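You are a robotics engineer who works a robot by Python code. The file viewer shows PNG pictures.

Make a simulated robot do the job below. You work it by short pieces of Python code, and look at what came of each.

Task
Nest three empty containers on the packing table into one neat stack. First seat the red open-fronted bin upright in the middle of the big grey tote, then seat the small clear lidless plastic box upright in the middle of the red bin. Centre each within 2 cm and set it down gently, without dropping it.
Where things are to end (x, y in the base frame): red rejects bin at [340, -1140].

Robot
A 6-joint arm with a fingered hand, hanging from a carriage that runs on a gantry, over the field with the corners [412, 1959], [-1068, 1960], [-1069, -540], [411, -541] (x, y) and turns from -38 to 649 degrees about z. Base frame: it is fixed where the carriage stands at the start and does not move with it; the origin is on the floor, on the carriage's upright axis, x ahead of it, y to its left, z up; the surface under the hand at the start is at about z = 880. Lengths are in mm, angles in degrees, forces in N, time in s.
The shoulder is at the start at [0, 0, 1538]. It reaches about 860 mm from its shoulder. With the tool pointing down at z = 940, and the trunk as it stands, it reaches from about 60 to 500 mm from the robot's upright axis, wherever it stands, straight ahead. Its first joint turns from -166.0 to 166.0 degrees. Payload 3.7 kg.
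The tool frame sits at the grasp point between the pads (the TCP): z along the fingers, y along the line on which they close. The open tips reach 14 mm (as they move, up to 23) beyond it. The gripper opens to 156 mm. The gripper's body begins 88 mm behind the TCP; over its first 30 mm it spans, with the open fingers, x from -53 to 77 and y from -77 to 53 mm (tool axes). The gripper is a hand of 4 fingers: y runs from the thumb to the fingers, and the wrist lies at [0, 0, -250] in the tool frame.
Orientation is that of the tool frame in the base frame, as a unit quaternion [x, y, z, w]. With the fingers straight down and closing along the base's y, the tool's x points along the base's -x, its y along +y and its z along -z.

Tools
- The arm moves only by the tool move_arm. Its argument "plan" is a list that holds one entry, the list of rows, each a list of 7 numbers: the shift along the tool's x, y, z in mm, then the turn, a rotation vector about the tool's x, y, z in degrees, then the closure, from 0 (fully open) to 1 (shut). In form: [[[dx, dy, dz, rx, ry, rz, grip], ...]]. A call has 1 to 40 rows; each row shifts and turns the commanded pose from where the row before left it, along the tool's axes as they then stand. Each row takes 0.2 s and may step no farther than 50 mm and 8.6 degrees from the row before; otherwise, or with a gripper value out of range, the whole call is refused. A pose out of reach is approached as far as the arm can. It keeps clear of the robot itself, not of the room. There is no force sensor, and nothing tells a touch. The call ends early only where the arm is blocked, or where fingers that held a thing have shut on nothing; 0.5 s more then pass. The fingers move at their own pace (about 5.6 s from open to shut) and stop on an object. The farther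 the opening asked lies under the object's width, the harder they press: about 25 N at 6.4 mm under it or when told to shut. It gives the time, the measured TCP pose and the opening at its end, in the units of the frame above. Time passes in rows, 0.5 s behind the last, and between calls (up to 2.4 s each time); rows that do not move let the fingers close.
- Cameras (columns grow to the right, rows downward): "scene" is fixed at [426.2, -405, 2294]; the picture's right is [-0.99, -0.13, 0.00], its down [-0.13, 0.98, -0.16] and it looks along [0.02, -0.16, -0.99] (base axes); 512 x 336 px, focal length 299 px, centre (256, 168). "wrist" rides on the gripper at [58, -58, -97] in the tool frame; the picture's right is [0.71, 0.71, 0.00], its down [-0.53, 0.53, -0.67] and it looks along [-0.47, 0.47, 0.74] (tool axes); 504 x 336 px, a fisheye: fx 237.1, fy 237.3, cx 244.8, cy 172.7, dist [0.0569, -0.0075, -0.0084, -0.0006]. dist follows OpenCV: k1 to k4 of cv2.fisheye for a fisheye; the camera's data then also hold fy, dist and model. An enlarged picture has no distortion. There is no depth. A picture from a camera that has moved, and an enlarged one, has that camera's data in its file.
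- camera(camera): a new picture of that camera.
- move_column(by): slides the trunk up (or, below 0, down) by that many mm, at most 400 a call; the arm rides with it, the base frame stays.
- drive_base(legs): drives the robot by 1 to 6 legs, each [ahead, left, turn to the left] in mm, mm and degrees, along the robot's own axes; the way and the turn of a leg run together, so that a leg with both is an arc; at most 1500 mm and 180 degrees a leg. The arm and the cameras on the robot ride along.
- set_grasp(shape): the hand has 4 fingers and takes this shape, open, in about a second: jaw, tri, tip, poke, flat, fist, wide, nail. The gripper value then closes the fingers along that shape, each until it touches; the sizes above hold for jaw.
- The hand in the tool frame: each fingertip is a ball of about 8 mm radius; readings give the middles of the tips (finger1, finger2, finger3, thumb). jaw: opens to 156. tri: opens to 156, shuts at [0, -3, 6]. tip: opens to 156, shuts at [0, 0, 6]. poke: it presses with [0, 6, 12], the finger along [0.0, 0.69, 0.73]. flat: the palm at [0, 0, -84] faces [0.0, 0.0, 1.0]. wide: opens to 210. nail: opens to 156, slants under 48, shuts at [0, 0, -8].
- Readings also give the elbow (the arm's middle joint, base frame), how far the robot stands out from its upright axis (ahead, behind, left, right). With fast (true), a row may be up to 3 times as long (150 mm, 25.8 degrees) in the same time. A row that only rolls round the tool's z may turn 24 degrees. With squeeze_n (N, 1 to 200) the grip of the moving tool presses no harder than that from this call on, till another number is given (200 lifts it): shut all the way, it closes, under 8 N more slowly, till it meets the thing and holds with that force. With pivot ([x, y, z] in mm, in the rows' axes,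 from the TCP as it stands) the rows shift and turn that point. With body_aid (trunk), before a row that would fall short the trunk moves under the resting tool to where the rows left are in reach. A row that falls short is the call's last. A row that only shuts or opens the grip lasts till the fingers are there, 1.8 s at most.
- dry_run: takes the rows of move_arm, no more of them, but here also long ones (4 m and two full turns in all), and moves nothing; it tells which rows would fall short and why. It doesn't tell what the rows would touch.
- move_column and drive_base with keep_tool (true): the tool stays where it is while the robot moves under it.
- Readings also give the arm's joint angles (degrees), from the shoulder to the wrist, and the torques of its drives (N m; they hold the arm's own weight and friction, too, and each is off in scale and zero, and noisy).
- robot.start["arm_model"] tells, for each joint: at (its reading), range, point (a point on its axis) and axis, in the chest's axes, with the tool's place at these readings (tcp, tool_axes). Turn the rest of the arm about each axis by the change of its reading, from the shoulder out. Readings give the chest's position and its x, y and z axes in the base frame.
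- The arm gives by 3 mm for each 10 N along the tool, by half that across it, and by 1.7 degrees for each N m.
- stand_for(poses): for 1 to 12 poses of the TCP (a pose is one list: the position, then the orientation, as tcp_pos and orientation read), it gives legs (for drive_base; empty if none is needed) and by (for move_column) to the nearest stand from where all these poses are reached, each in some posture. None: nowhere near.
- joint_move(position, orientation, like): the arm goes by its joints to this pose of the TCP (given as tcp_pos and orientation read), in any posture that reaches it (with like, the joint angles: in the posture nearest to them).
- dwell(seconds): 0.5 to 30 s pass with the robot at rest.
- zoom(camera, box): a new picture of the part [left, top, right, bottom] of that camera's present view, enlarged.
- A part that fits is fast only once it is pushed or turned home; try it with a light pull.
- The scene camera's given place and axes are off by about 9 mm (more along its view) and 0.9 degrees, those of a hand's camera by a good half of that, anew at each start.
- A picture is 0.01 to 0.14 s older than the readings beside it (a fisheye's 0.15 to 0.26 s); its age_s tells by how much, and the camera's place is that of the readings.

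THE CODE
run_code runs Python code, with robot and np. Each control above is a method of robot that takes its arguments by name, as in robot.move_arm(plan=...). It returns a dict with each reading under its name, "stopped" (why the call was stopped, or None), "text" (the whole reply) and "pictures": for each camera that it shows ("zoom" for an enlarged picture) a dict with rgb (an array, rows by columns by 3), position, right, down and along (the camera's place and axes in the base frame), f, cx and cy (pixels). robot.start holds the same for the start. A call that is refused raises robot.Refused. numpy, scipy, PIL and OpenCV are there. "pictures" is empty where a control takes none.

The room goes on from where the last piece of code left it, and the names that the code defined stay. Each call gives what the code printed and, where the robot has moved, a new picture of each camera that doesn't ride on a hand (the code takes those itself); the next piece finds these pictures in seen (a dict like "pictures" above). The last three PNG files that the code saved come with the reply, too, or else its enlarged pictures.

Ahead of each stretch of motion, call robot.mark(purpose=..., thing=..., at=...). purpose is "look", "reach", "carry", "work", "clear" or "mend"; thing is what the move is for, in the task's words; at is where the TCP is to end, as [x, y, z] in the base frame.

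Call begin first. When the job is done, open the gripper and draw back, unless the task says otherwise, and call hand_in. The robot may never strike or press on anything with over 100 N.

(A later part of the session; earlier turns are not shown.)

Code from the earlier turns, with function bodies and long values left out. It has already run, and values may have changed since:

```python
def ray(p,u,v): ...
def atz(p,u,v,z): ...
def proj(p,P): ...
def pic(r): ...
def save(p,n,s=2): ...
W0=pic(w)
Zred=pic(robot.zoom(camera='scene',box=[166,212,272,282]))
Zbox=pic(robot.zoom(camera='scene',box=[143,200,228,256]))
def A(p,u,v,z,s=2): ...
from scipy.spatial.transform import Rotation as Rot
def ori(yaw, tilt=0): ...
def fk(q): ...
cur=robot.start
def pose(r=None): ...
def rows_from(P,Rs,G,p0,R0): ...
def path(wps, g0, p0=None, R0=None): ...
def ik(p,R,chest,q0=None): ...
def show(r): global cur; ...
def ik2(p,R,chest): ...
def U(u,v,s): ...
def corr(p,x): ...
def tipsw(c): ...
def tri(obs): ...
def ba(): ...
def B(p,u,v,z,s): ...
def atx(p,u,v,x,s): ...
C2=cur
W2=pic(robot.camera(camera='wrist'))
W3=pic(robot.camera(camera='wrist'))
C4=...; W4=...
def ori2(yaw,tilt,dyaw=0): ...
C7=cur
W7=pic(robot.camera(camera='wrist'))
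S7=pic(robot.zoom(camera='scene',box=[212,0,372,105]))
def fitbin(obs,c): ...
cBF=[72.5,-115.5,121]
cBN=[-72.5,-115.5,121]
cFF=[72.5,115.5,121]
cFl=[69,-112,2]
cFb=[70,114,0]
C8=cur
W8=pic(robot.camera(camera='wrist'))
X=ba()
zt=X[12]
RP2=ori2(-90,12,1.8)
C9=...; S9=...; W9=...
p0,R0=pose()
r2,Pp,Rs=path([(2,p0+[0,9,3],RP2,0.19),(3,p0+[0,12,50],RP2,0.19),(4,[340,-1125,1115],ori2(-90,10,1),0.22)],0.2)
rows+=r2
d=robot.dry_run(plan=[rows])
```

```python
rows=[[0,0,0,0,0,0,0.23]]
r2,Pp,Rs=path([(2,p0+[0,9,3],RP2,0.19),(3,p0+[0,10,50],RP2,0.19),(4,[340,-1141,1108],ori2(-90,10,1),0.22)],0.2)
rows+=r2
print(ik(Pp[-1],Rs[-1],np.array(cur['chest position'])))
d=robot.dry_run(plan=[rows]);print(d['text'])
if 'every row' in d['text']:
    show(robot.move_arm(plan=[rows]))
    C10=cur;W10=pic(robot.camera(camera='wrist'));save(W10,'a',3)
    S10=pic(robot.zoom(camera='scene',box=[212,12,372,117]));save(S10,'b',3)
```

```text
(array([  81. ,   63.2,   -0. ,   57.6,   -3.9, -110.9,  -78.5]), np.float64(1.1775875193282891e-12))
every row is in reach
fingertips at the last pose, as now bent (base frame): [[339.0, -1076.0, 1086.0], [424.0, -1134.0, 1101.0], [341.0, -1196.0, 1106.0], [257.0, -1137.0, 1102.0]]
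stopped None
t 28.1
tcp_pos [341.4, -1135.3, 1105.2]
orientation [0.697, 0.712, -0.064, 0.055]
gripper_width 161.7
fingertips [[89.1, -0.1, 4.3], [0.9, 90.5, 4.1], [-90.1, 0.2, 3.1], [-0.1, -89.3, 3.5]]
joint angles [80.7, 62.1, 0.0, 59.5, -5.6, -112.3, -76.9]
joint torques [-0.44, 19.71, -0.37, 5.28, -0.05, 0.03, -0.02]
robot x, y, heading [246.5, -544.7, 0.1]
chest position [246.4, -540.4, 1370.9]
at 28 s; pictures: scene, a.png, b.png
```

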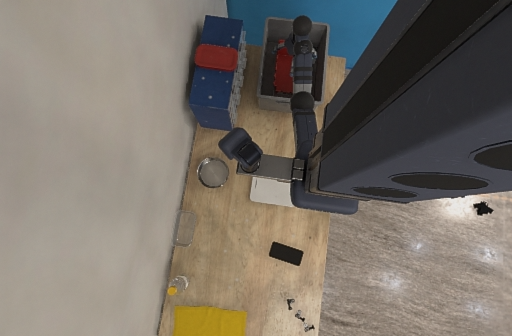

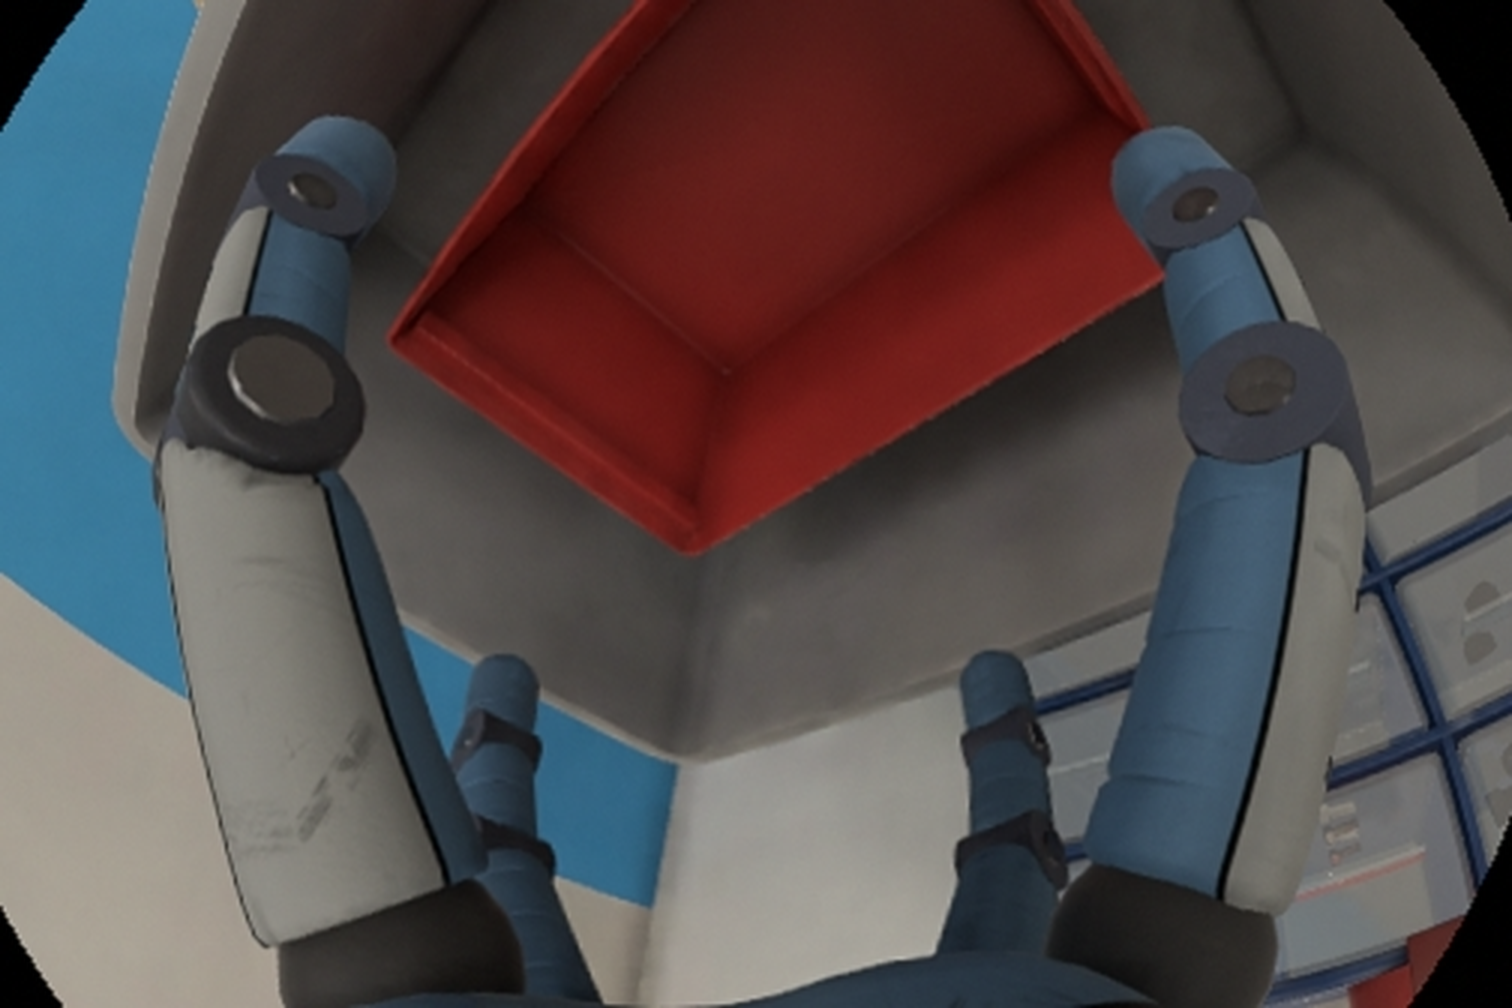

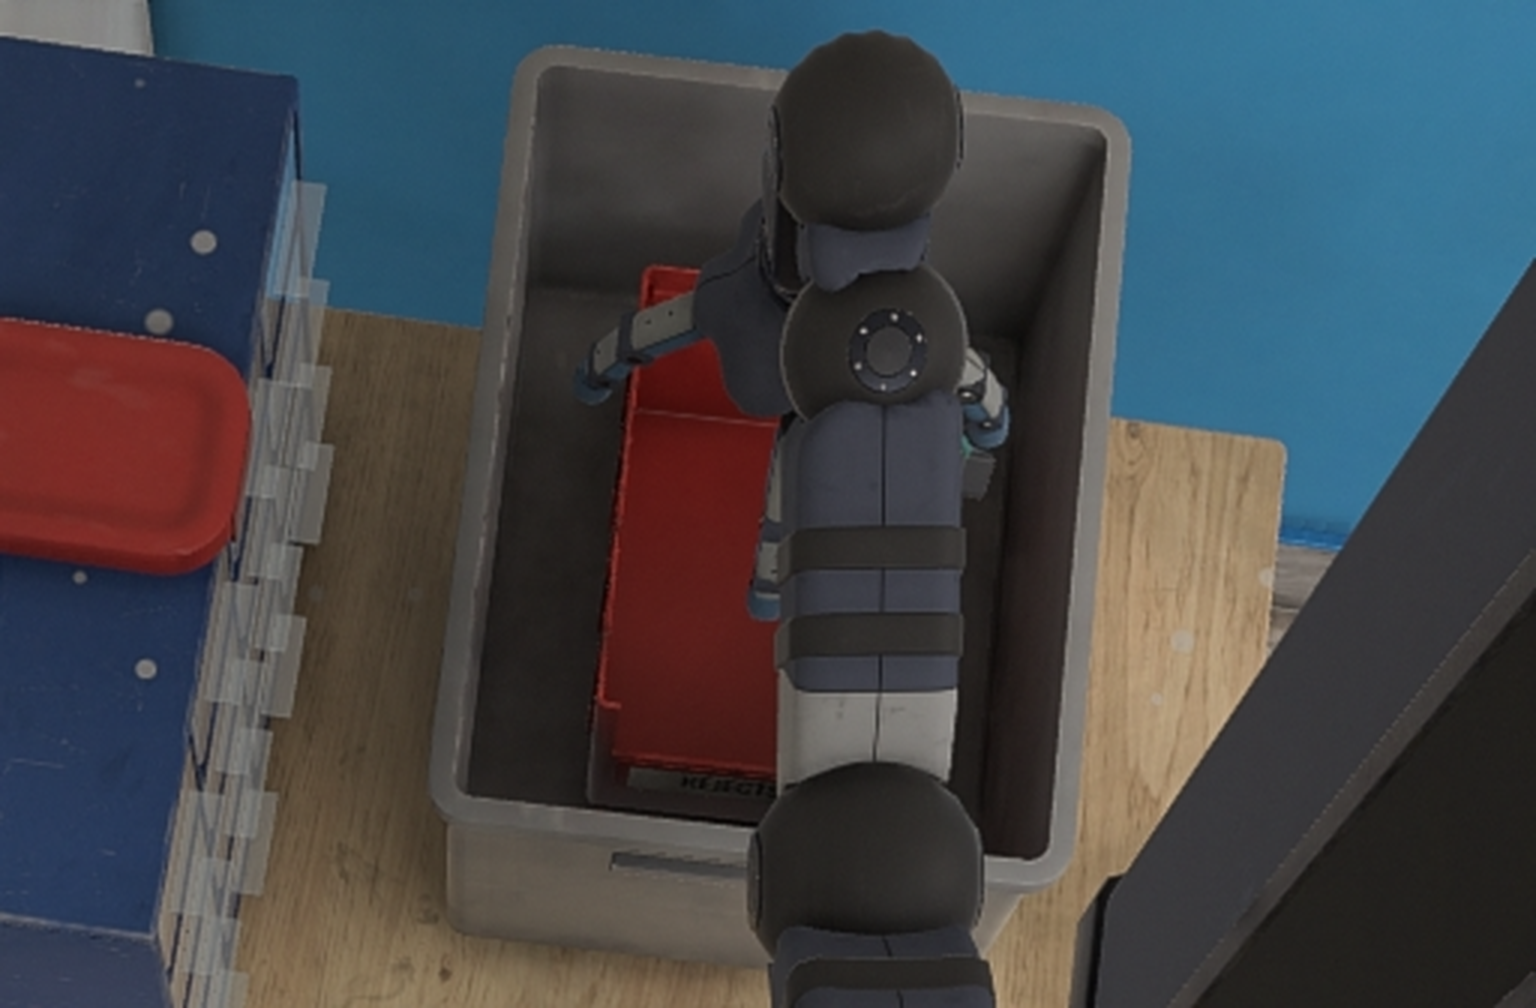

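```python
xb=fitbin([(W10,692,555,3,cBF),(W10,728,372,3,cFl),(W10,389,342,3,cBN),(S10,645,266,3,cBF),(S10,598,705,3,cFF),(S10,588,801,3,cFb)],C10)
Am=np.zeros((2,2));b=np.zeros(2);L=[]
for p,u,v in [(W10,679,768),(W10,648,985),(S7,137,0),(S7,155,170),(W7,668,812),(W7,645,975),(W3,277,965),(W3,262,1005)]:
    o,d=ray(corr(p,X),*U(u,v,3));d=d[:2]/np.linalg.norm(d[:2]);M=np.eye(2)-np.outer(d,d);Am+=M;b+=M@o[:2];L.append((o[:2],M))
c=np.linalg.solve(Am,b);print('room corner',c,[round(np.linalg.norm(M@(c-o)),1) for o,M in L])
print('wall foot',B(W0,962,490,0,3),B(W0,1120,662,0,3))
print('table edge',B(Zbox,485,0,zt,2),B(Zbox,363,670,zt,2),B(W0,706,652,zt,3),B(W2,1230,347,zt,3),B(W2,700,622,zt,3))
for z in (936,940,944):
    P=[B(Zbox,*q,z,2) for q in [(530,128),(460,569),(368,340),(611,360)]]
    print('box rim',z,P,np.mean(P,0),'wrist',B(W2,1010,562,z,3),B(W2,1107,432,z,3),B(W2,838,583,z,3))
print('yaw',B(Zbox,396,200,940,2),B(Zbox,343,490,940,2),B(Zbox,634,215,940,2),B(Zbox,583,510,940,2))
def tool_pt(p,c,u,v,y):
    pp,R=pose(c);o,d=ray(corr(p,X),*U(u,v,3));o=R.inv().apply(o-pp);d=R.inv().apply(d);return o+d*(y-o[1])/d[1]
for p,c,a,b_ in [(W0,robot.start,(1232,386),(1171,210)),(W8,C8,(1198,396),(1085,258)),(W9,C9,(1143,410),(1010,302)),(W4,C4,(1153,408),(1034,282))]:
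    print(c['fingertips'][0],'PIP',tool_pt(p,c,*a,-10),'DIP',tool_pt(p,c,*b_,-10))
print('PIP rim',tool_pt(W8,C8,1280,392,-10))
Zb2=pic(robot.zoom(camera='scene',box=[143,200,228,256]));save(Zb2,'a',3)
```

```text
bin floor centre,rot [  336.3 -1141.4   889.8    -0.7     0.4     1.7] res 0.5119543887774398
room corner [  771.7 -1690.8] [np.float64(2.0), np.float64(6.3), np.float64(5.4), np.float64(4.0), np.float64(3.0), np.float64(0.0), np.float64(7.2), np.float64(1.1)]
wall foot [ 766.9 1184.8    0. ] [ 765.3 2176.2    0. ]
table edge [ 755.4 -446.4  881.7] [ 755.1 -188.9  881.7] [753.4 406.  881.7] [ 754.  -167.1  881.7] [ 752.9 -567.3  881.7]
box rim 936 [array([ 717.2, -399.7,  936. ]), array([ 713.7, -237.3,  936. ]), array([ 762.7, -314.1,  936. ]), array([ 671.9, -319.6,  936. ])] [ 716.4 -317.7  936. ] wrist [ 766.1 -321.5  936. ] [ 712.7 -239.8  936. ] [ 722.6 -406.8  936. ]
box rim 940 [array([ 716.3, -399.7,  940. ]), array([ 712.8, -237.8,  940. ]), array([ 761.7, -314.3,  940. ]), array([ 671.2, -319.8,  940. ])] [ 715.5 -317.9  940. ] wrist [ 761.3 -319.5  940. ] [ 708.8 -239.1  940. ] [ 718.6 -403.4  940. ]
box rim 944 [array([ 715.4, -399.7,  944. ]), array([ 712. , -238.3,  944. ]), array([ 760.7, -314.6,  944. ]), array([ 670.5, -320. ,  944. ])] [ 714.7 -318.2  944. ] wrist [ 756.5 -317.6  944. ] [ 704.9 -238.5  944. ] [ 714.5 -400.   944. ]
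yaw [ 761.  -366.4  940. ] [ 760.7 -259.6  940. ] [ 672.1 -373.4  940. ] [ 671.9 -264.9  940. ]
[86.0, -0.4, 5.6] PIP [ 70.7 -10.  -46.2] DIP [ 81.4 -10.  -16.4]
[70.8, 0.2, 9.2] PIP [ 64.5 -10.  -45.5] DIP [ 66.  -10.  -13.9]
[60.9, 0.7, 10.0] PIP [ 62.  -10.  -42.4] DIP [ 57.1 -10.  -10.7]
[38.0, 0.1, 9.0] PIP [ 63.2 -10.  -44.6] DIP [ 61.7 -10.  -12.1]
PIP rim [ 70.7 -10.  -51.1]
at 28 s; pictures: a.png
```

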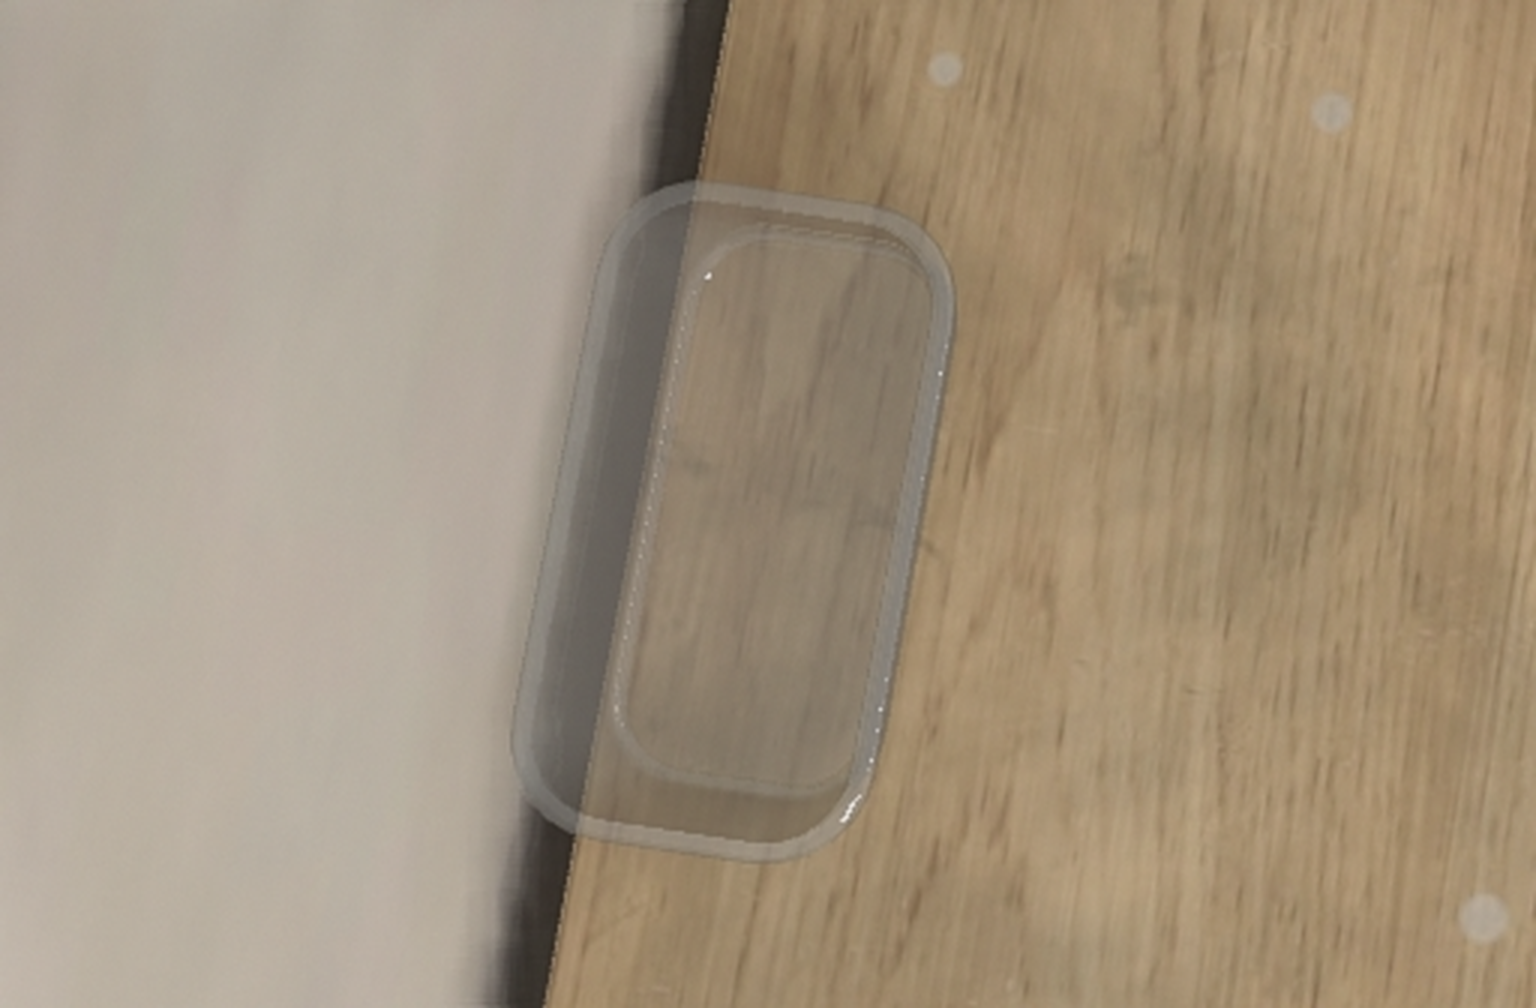

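```python
def tray(p,c,u,v,rot=0):
    pp,R=pose(c);o,d=ray(corr(p,X),*U(u,v,3));Q=Rot.from_euler('z',rot,degrees=True)
    return Q.apply(R.inv().apply(o-pp)),Q.apply(R.inv().apply(d))
def meet(rs):
    Am=sum(np.eye(3)-np.outer(d,d) for o,d in rs);b=sum((np.eye(3)-np.outer(d,d))@o for o,d in rs);return np.linalg.solve(Am,b)
print('cam',tray(W0,robot.start,0,0)[0],tray(W10,C10,0,0)[0],tray(W2,C2,0,0)[0])
print('PIP',meet([tray(W0,robot.start,1232,386),tray(W0,robot.start,1040,838,-90)]),'DIP',meet([tray(W0,robot.start,1171,210),tray(W0,robot.start,1027,722,-90)]))
print('PIP',meet([tray(W2,C2,1322,380),tray(W2,C2,1055,868,-90)]),'DIP',meet([tray(W2,C2,1264,184),tray(W2,C2,1055,764,-90)]))
for y in (-8,-9):
  print(y,'r57',tool_pt(W7,C7,1125,415,y),tool_pt(W7,C7,981,319,y),'f3',tool_pt(W7,C7,497,802,y),tool_pt(W7,C7,550,648,y))
  print(y,'r61',tool_pt(W9,C9,1143,410,y),tool_pt(W9,C9,1010,302,y),'f3',tool_pt(W9,C9,492,808,y),tool_pt(W9,C9,538,660,y))
  print(y,'r71',tool_pt(W8,C8,1198,396,y),tool_pt(W8,C8,1085,258,y),'f3',tool_pt(W8,C8,482,825,y),tool_pt(W8,C8,506,692,y))
print('bin inner floor',B(Zred,436,66,885,2),B(Zred,362,524,885,2),'rim inner/outer',B(Zred,675,350,1004,2),B(Zred,683,350,1004,2))
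```

```text
cam [ 58.3 -62.2 -95.9] [ 56.8 -63.2 -98.5] [ 56.8 -62.3 -95.4]
PIP [ 71.   -8.9 -45.1] DIP [ 82.2  -8.5 -13.3]
PIP [ 77.   -7.2 -49.5] DIP [ 91.   -8.5 -21.3]
-8 r57 [ 59.2  -8.  -40.9] [51.5 -8.  -8.4] f3 [-60.9  -8.  -40.7] [-51.8  -8.   -8.3]
-8 r61 [ 62.2  -8.  -40.3] [57.1 -8.  -7.4] f3 [-63.6  -8.  -40.6] [-57.2  -8.   -7.8]
-8 r71 [ 64.9  -8.  -43.6] [ 66.4  -8.  -10.7] f3 [-68.1  -8.  -43.6] [-71.3  -8.  -10.7]
-9 r57 [ 59.2  -9.  -41.9] [ 51.6  -9.  -10. ] f3 [-58.7  -9.  -41.8] [-49.8  -9.  -10. ]
-9 r61 [ 62.1  -9.  -41.4] [57.1 -9.  -9.1] f3 [-61.4  -9.  -41.6] [-55.1  -9.   -9.4]
-9 r71 [ 64.7  -9.  -44.6] [ 66.2  -9.  -12.3] f3 [-65.8  -9.  -44.6] [-69.   -9.  -12.3]
bin inner floor [ 610.3 -378.1  885. ] [ 609.4 -162.   885. ] rim inner/outer [ 470.2 -273.4 1004. ] [ 466.7 -273.9 1004. ]
at 28 s; pictures: none, as the robot has not moved
```

```python
RB=ori2(-135,9)
for Axy in ([400,60],[400,85],[370,50],[340,20]):
    print(Axy)
    for P,R in (([Axy[0]+95,Axy[1]-595,1105],ori2(-90,10,1)),([600,-400,1040],ori2(-118,9)),([652,-318,980],RB),([652,-318,921],RB),([600,-318,921],RB),([615,-318,972],RB),([680,-321,975],RB),([680,-321,924],RB)):
        print('  ',P,*ik2(P,R,Axy+[1371]))
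```

```text
[400, 60]
   [495, -535, 1105] [  80.8   61.7   -0.    60.1   -3.8 -112.   -78.4] 0.0
   [600, -400, 1040] [  65.6   40.3    0.    92.    -6.6 -124.3  -32.4] 0.0
   [652, -318, 980] [  55.1   28.6   -0.   100.    -9.9 -121.5   -2. ] 0.0
   [652, -318, 921] [  55.8   24.5   -0.    93.3  -14.3 -110.9    2.2] 0.0
   [600, -318, 921] [  61.5   19.8    0.   100.9  -11.  -113.1   -6.7] 0.0
   [615, -318, 972] [  59.2   24.9   -0.   104.7   -8.7 -122.1   -7.1] 0.0
   [680, -321, 975] [  52.6   31.1    0.    94.1  -11.5 -118.5    2.2] 0.0
   [680, -321, 924] [  53.3   27.9   -0.    88.1  -16.2 -109.5    6.7] 0.0
[400, 85]
   [495, -510, 1105] [  80.8   61.7   -0.    60.1   -3.8 -112.   -78.4] 0.0
   [600, -400, 1040] [  66.9   43.6   -0.    85.    -7.  -120.5  -33.1] 0.0
   [652, -318, 980] [  57.    31.6   -0.    94.4  -10.2 -118.8   -3.3] 0.0
   [652, -318, 921] [  57.8   27.8   -0.    87.6  -15.3 -108.4    1.5] 0.0
   [600, -318, 921] [  63.2   23.2    0.    95.3  -11.4 -110.9   -7.8] 0.0
   [615, -318, 972] [  60.9   28.    -0.    99.1   -8.9 -119.5   -8.5] 0.0
   [680, -321, 975] [  54.5   34.2    0.    88.3  -12.1 -115.7    1. ] 0.0
   [680, -321, 924] [  55.4   31.3   -0.    82.1  -17.9 -106.7    6.4] 0.0
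[370, 50]
   [465, -545, 1105] [  80.8   61.7   -0.    60.1   -3.8 -112.   -78.4] 0.0
   [600, -400, 1040] [  61.9   41.    -0.    90.5   -7.6 -123.8  -27.9] 0.0
   [652, -318, 980] [  51.2   30.2   -0.    97.   -11.1 -120.6    3. ] 0.0
   [652, -318, 921] [  52.1   26.3   -0.    90.2  -16.2 -110.1    7.8] 0.0
   [600, -318, 921] [  57.3   21.1   -0.    98.9  -12.6 -112.9   -1. ] 0.0
   [615, -318, 972] [  55.1   26.2   -0.   102.4   -9.9 -121.5   -2. ] 0.0
   [680, -321, 975] [  49.    33.1    0.    90.5  -12.9 -117.3    7.1] 0.0
   [680, -321, 924] [  49.9   30.1   -0.    84.3  -18.6 -108.4   12.5] 0.0
[340, 20]
   [435, -575, 1105] [  80.8   61.7   -0.    60.1   -3.8 -112.   -78.4] 0.0
   [600, -400, 1040] [  57.    39.6   -0.    93.4   -8.4 -125.8  -22.5] 0.0
   [652, -318, 980] [  45.8   30.1    0.    97.3  -12.1 -121.4    9.2] 0.0
   [652, -318, 921] [  46.7   26.2   -0.    90.5  -17.5 -111.    14.3] 0.0
   [600, -318, 921] [  51.5   20.3   -0.   100.1  -13.8 -114.     5.8] 0.0
   [615, -318, 972] [  49.3   25.6    0.   103.4  -10.9 -122.6    4.5] 0.0
   [680, -321, 975] [  43.8   33.2   -0.    90.3  -13.9 -117.9   13.2] 0.0
   [680, -321, 924] [  44.7   30.3    0.    84.1  -19.9 -109.    18.8] 0.0
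at 28 s; pictures: none, as the robot has not moved
```

```python
for Axy in ([400,150],[380,135],[400,140]):
    print(Axy)
    for P,R in (([600,-385,1035],ori2(-118,9)),([652,-318,975],RB),([652,-318,921],RB),([600,-318,921],RB),([615,-318,968],RB),([680,-321,972],RB),([680,-321,924],RB)):
        print('  ',P,*ik2(P,R,Axy+[1371]))
```

```text
[400, 150]
   [600, -385, 1035] [  69.3   51.     0.    67.9   -9.  -110.8  -33.1] 0.0
   [652, -318, 975] [  61.5   40.2   -0.    76.6  -13.  -109.4   -4.5] 0.0
   [652, -318, 921] [ 63.1  38.5  -0.   68.4 -25.  -99.7   6.2] 0.0
   [600, -318, 921] [  67.3   33.1   -0.    78.1  -15.2 -103.3   -7.8] 0.0
   [615, -318, 968] [  65.    36.6   -0.    82.   -10.7 -110.8  -10.2] 0.0
   [680, -321, 972] [  59.4   43.5    0.    69.6  -16.9 -105.9    1.5] 0.0
   [680, -321, 924] [ 62.7  44.6   0.   57.6 -43.  -95.8  24.9] 1.5
[380, 135]
   [600, -385, 1035] [  66.7   49.9   -0.    70.3   -9.4 -112.2  -30.2] 0.0
   [652, -318, 975] [  58.7   39.9   -0.    77.3  -13.7 -110.    -1.1] 0.0
   [652, -318, 921] [  60.3   38.1   -0.    69.1  -25.6 -100.3    9.5] 0.0
   [600, -318, 921] [  64.5   32.3    0.    79.5  -15.9 -104.2   -4.3] 0.0
   [615, -318, 968] [  62.2   36.    -0.    83.2  -11.4 -111.6   -6.8] 0.0
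   [680, -321, 972] [  56.7   43.3    0.    69.9  -17.7 -106.4    4.9] 0.0
   [680, -321, 924] [ 60.1  44.7   0.   57.6 -44.4 -96.2  28.8] 1.3
[400, 140]
   [600, -385, 1035] [  68.8   49.3    0.    71.7   -8.4 -112.8  -33.3] 0.0
   [652, -318, 975] [  60.8   38.7    0.    79.6  -12.4 -110.9   -4.5] 0.0
   [652, -318, 921] [  62.2   36.5    0.    72.   -21.9 -101.3    4. ] 0.0
   [600, -318, 921] [  66.7   31.5    0.    81.1  -14.1 -104.7   -8.2] 0.0
   [615, -318, 968] [  64.4   35.1    0.    84.8  -10.3 -112.2  -10.1] 0.0
   [680, -321, 972] [  58.7   41.8   -0.    72.9  -15.6 -107.6    1. ] 0.0
   [680, -321, 924] [ 60.7  41.1   0.   64.1 -31.  -98.5  14.7] 0.0
at 28 s; pictures: none, as the robot has not moved
```

```python
robot.mark(purpose='reach',thing='small clear lidless plastic box',at=[652,-318,921])
show(robot.drive_base(legs=[[152,678,0]]))
C11=cur;W11=pic(robot.camera(camera='wrist'));save(W11,'a',3)
S11=pic(robot.zoom(camera='scene',box=[212,12,372,117]));save(S11,'b',3)
```

```text
stopped None
t 32.0
tcp_pos [494.5, -448.5, 1105.3]
orientation [0.699, 0.71, -0.063, 0.055]
gripper_width 161.1
fingertips [[89.1, -0.1, 4.3], [0.9, 90.5, 4.1], [-90.1, 0.2, 3.1], [-0.1, -89.3, 3.5]]
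joint angles [80.7, 62.2, 0.0, 59.4, -5.8, -112.3, -76.3]
joint torques [-0.03, 19.95, 0.02, 5.67, 0.0, 0.09, -0.12]
robot x, y, heading [397.0, 148.3, 0.6]
chest position [397.9, 144.9, 1370.5]
at 32 s; pictures: scene, a.png, b.png
```

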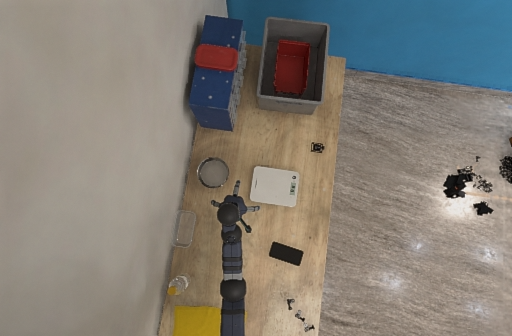

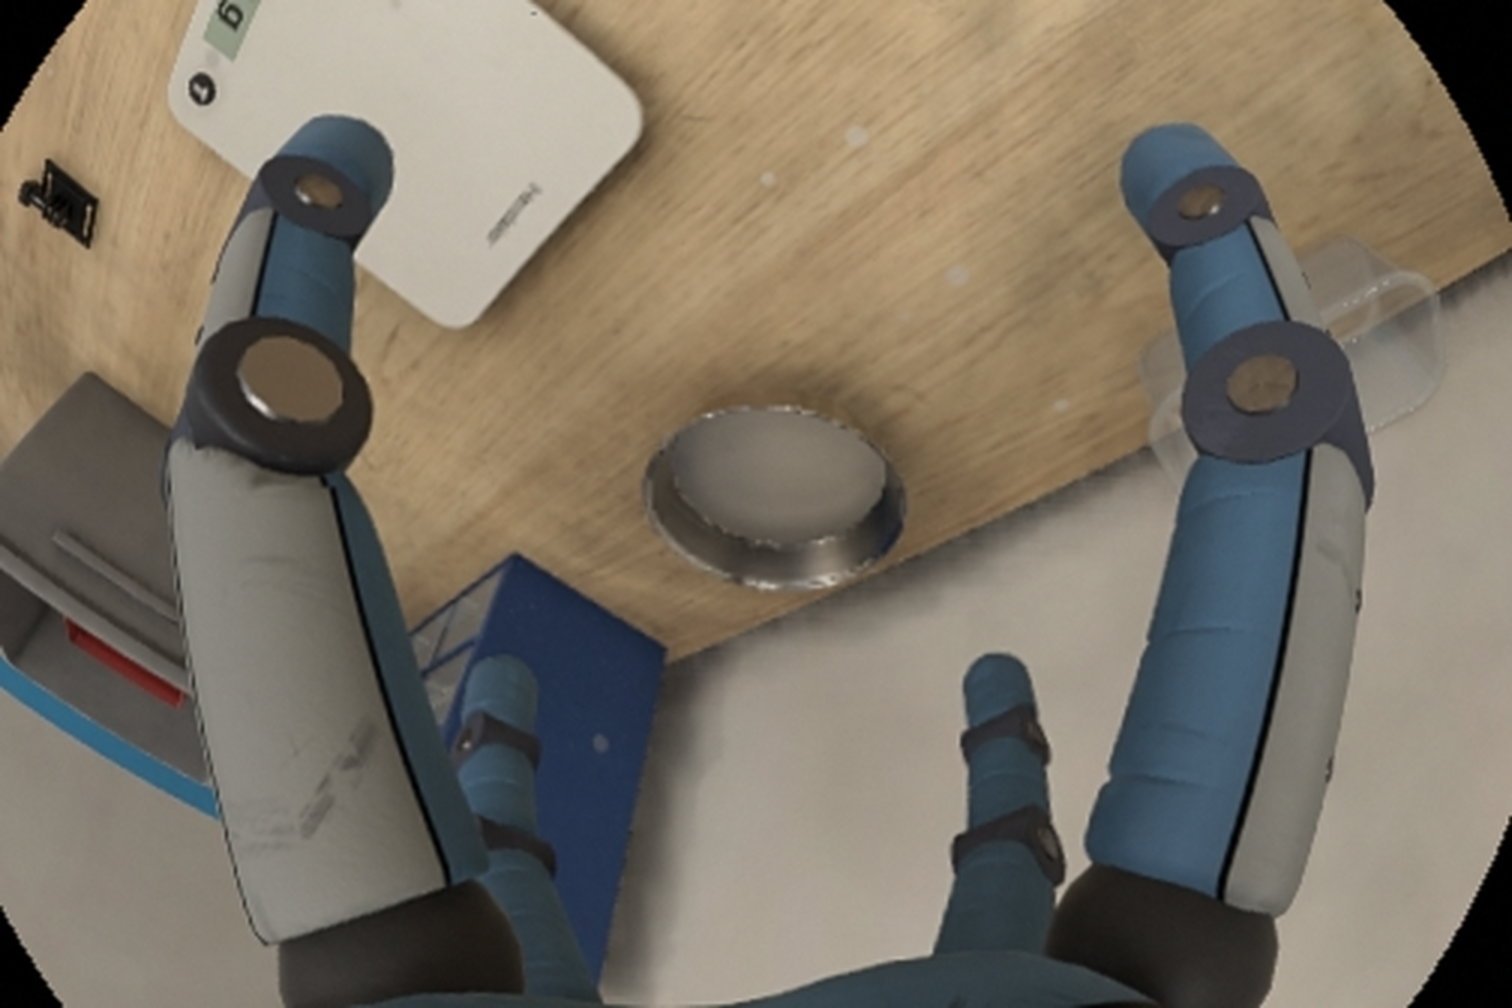

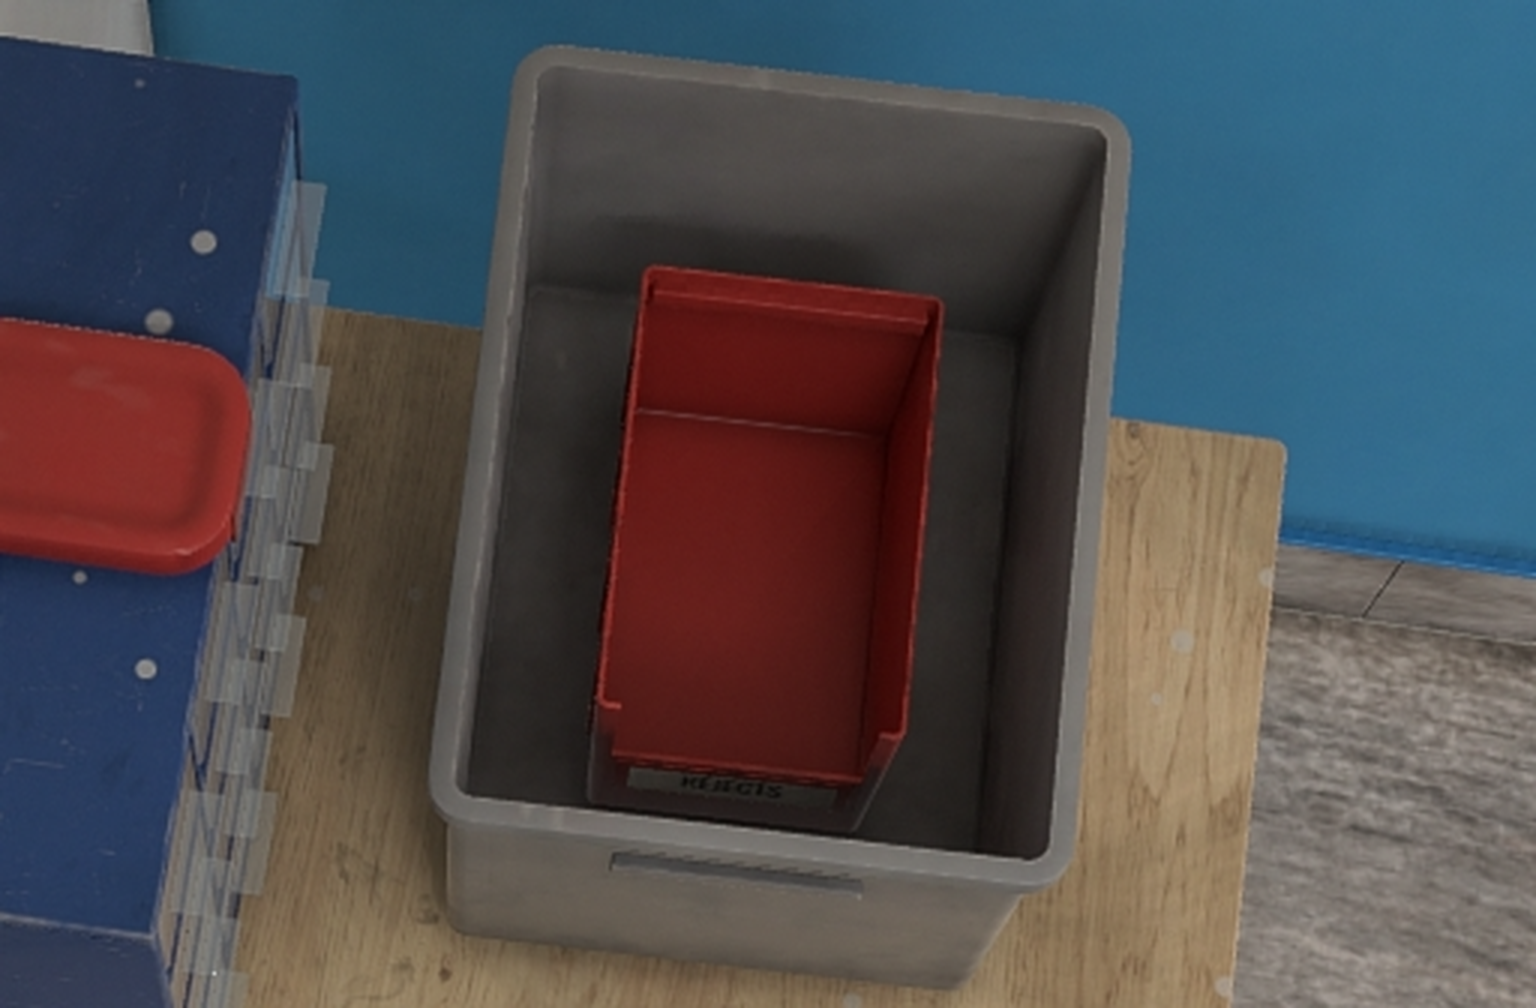

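```python
P=[B(S11,*q,1010,3) for q in [(643,264),(945,297),(906,738),(596,707)]];print('red rim',P,np.mean(P,0))
rows,Pp,Rs=path([(6,[595,-385,1030],ori2(-117,9.3),0.33),(6,[652,-318,978],RB,0.38)],0.22)
d=robot.dry_run(plan=[rows]);print(d['text'])
if 'every row' in d['text']:
    show(robot.move_arm(plan=[rows]))
    C12=cur;W12=pic(robot.camera(camera='wrist'));save(W12,'a',3)
    S12=pic(robot.zoom(camera='scene',box=[140,195,290,293]));save(S12,'b',3)
```

```text
red rim [array([  414.3, -1255.6,  1010. ]), array([  263.9, -1260.1,  1010. ]), array([  257. , -1026.2,  1010. ]), array([  406.8, -1020.1,  1010. ])] [  335.5 -1140.5  1010. ]
every row is in reach
fingertips at the last pose, as now bent (base frame): [[715.0, -257.0, 964.0], [715.0, -382.0, 984.0], [588.0, -382.0, 984.0], [588.0, -257.0, 964.0]]
stopped None
t 34.9
tcp_pos [651.9, -319.0, 976.7]
orientation [0.921, 0.383, -0.03, 0.073]
gripper_width 131.2
fingertips [[72.6, 0.1, 6.4], [-0.2, 72.9, 5.6], [-72.8, 0.7, 6.9], [-0.3, -72.7, 6.3]]
joint angles [61.1, 39.8, 0.0, 78.0, -12.6, -110.4, -4.6]
joint torques [-0.2, 15.55, -0.14, 5.64, 0.09, 0.15, -0.06]
robot x, y, heading [397.0, 148.6, 0.6]
chest position [398.0, 145.2, 1370.5]
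at 35 s; pictures: scene, a.png, b.png
```

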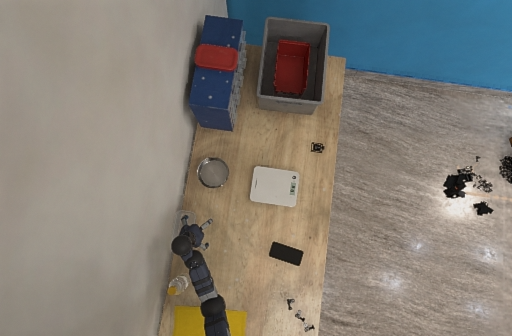

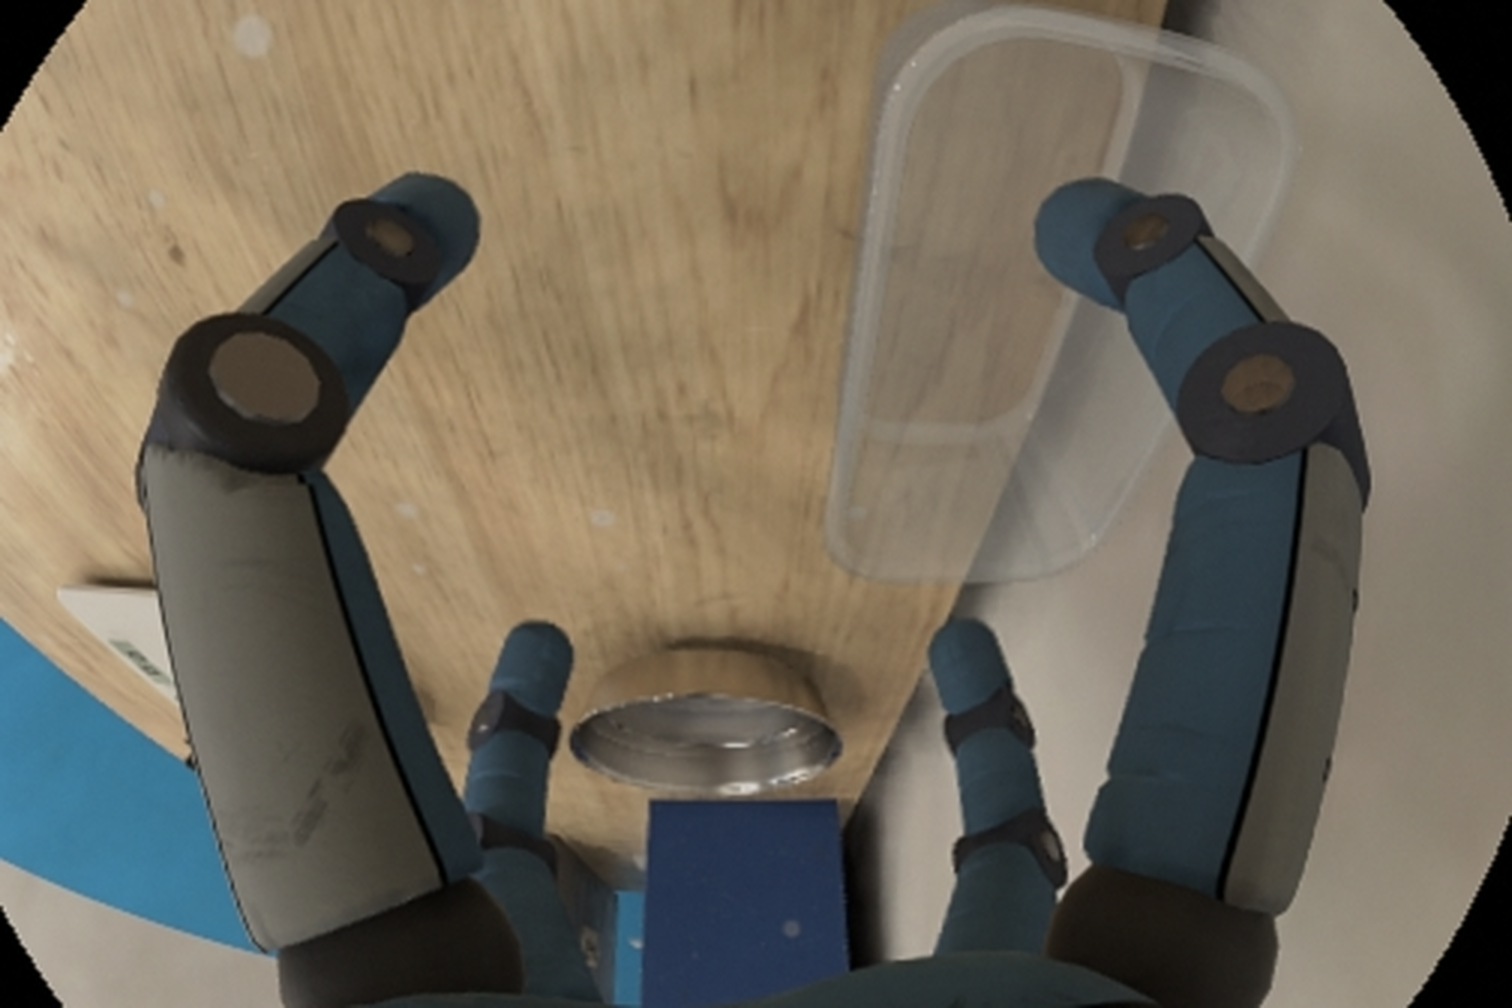

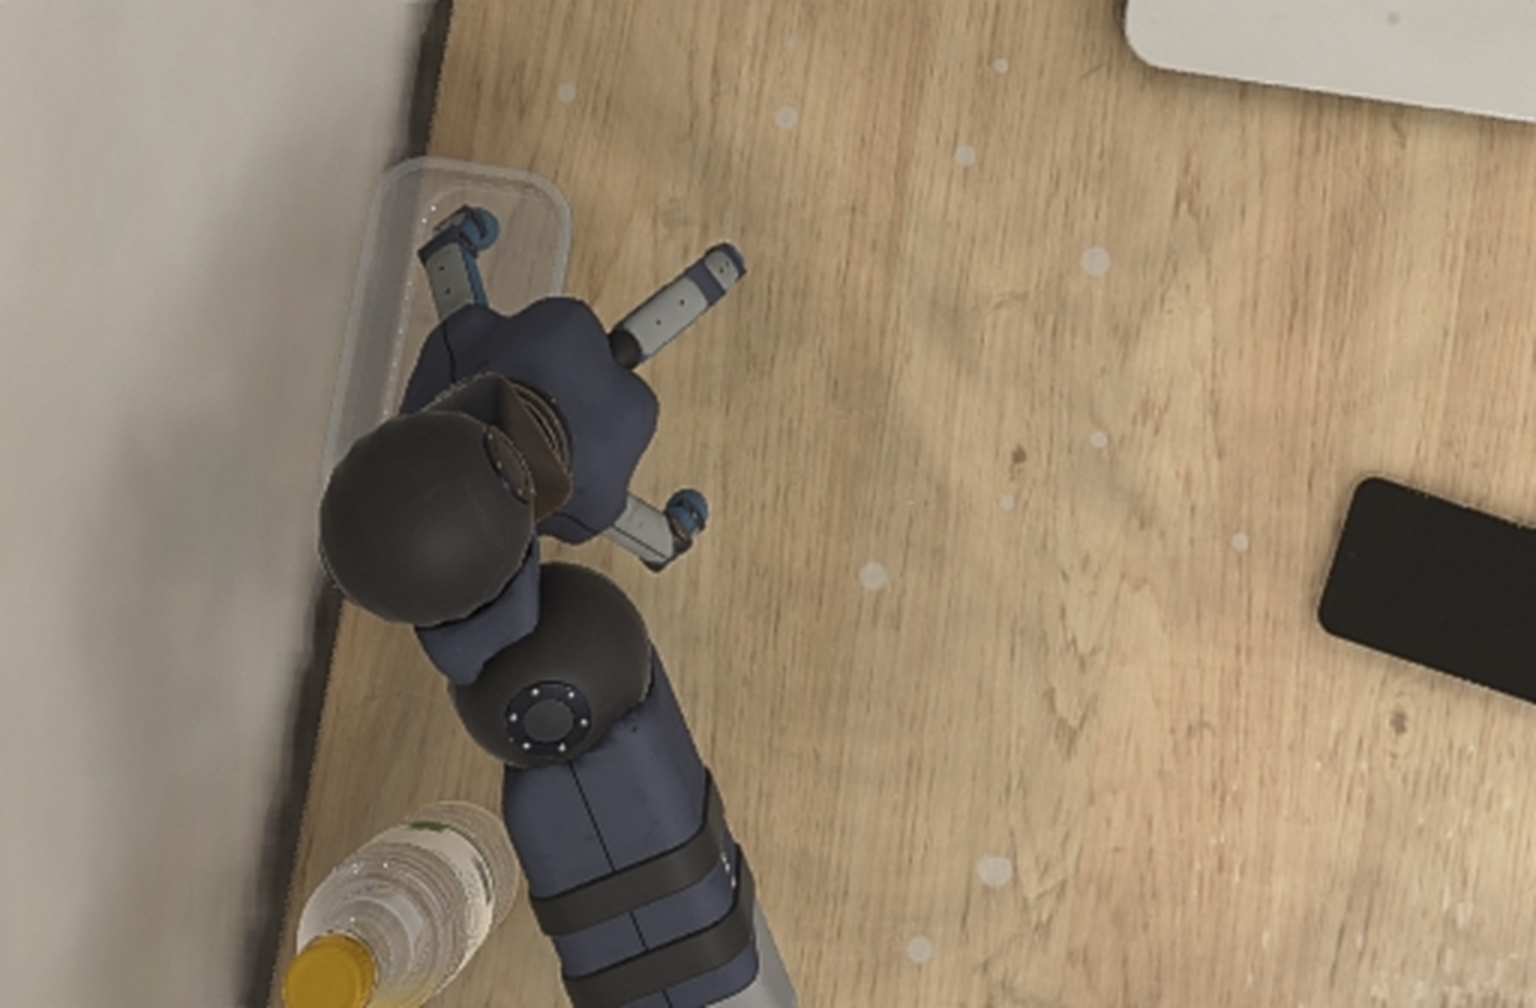

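```python
print('near side',B(W12,872,140,940,3),B(W12,829,500,940,3),'far side',B(W12,1280,222,940,3),B(W12,1125,512,940,3),'ends',B(W12,1120,17,940,3),B(W12,950,583,940,3))
print(tipsw(C12))
print('PIP',meet([tray(W12,C12,1257,384),tray(W12,C12,1050,852,-90)]),'DIP',meet([tray(W12,C12,1147,231),tray(W12,C12,1020,716,-90)]))
print(tool_pt(W12,C12,1257,384,-8.5),tool_pt(W12,C12,1147,231,-8.5))
print('spots',B(W12,252,36,zt,3),B(S12,873,575,zt,3),B(W12,602,518,zt,3),B(S12,786,117,zt,3))
```

```text
near side [ 671.8 -265.4  940. ] [ 673.  -360.1  940. ] far side [ 761.6 -270.1  940. ] [ 761.1 -364.5  940. ] ends [ 711.4 -237.7  940. ] [ 715.4 -399.1  940. ]
[[ 703.2 -269.2  962.3]
 [ 703.5 -370.8  979.3]
 [ 601.1 -371.6  978. ]
 [ 600.1 -269.6  962.4]]
PIP [ 71.5  -9.5 -50.3] DIP [ 76.6  -8.5 -16.5]
[ 71.8  -8.5 -48.8] [ 76.5  -8.5 -17.1]
spots [ 525.  -244.9  881.7] [ 522.3 -243.9  881.7] [ 595.6 -438.8  881.7] [ 594.3 -440.2  881.7]
at 35 s; pictures: none, as the robot has not moved
```

```python
rowsA,Pp,Rs=path([(4,[647,-317,923],RB,0.38),(7,[601,-317,922],RB,0.38)],0.38)
rowsB,Pp2,Rs2=path([(4,[624,-318,972],RB,0.31),(4,[679,-320,975],RB,0.265)],0.38,Pp[-1],RB)
d=robot.dry_run(plan=[rowsA+rowsB]);print(d['text'])
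if 'every row' in d['text']:
    robot.mark(purpose='work',thing='small clear lidless plastic box',at=[601,-317,922])
    show(robot.move_arm(plan=[rowsA]))
    C13=cur;W13=pic(robot.camera(camera='wrist'));save(W13,'a',3)
    S13=pic(robot.zoom(camera='scene',box=[140,195,290,293]));save(S13,'b',3)
```

```text
every row is in reach
fingertips at the last pose, as now bent (base frame): [[731.0, -270.0, 962.0], [731.0, -372.0, 978.0], [627.0, -372.0, 978.0], [628.0, -270.0, 962.0]]
stopped None
t 37.3
tcp_pos [600.4, -318.8, 922.3]
orientation [0.922, 0.379, -0.03, 0.072]
gripper_width 131.2
fingertips [[72.6, 0.1, 6.4], [-0.2, 72.9, 5.6], [-72.8, 0.7, 6.9], [-0.3, -72.7, 6.3]]
joint angles [66.8, 32.5, 0.0, 79.5, -14.7, -104.3, -7.3]
joint torques [0.39, 14.25, -0.64, 6.29, -0.07, -0.07, -0.03]
robot x, y, heading [397.0, 148.6, 0.6]
chest position [398.1, 145.3, 1370.5]
at 37 s; pictures: scene, a.png, b.png
```

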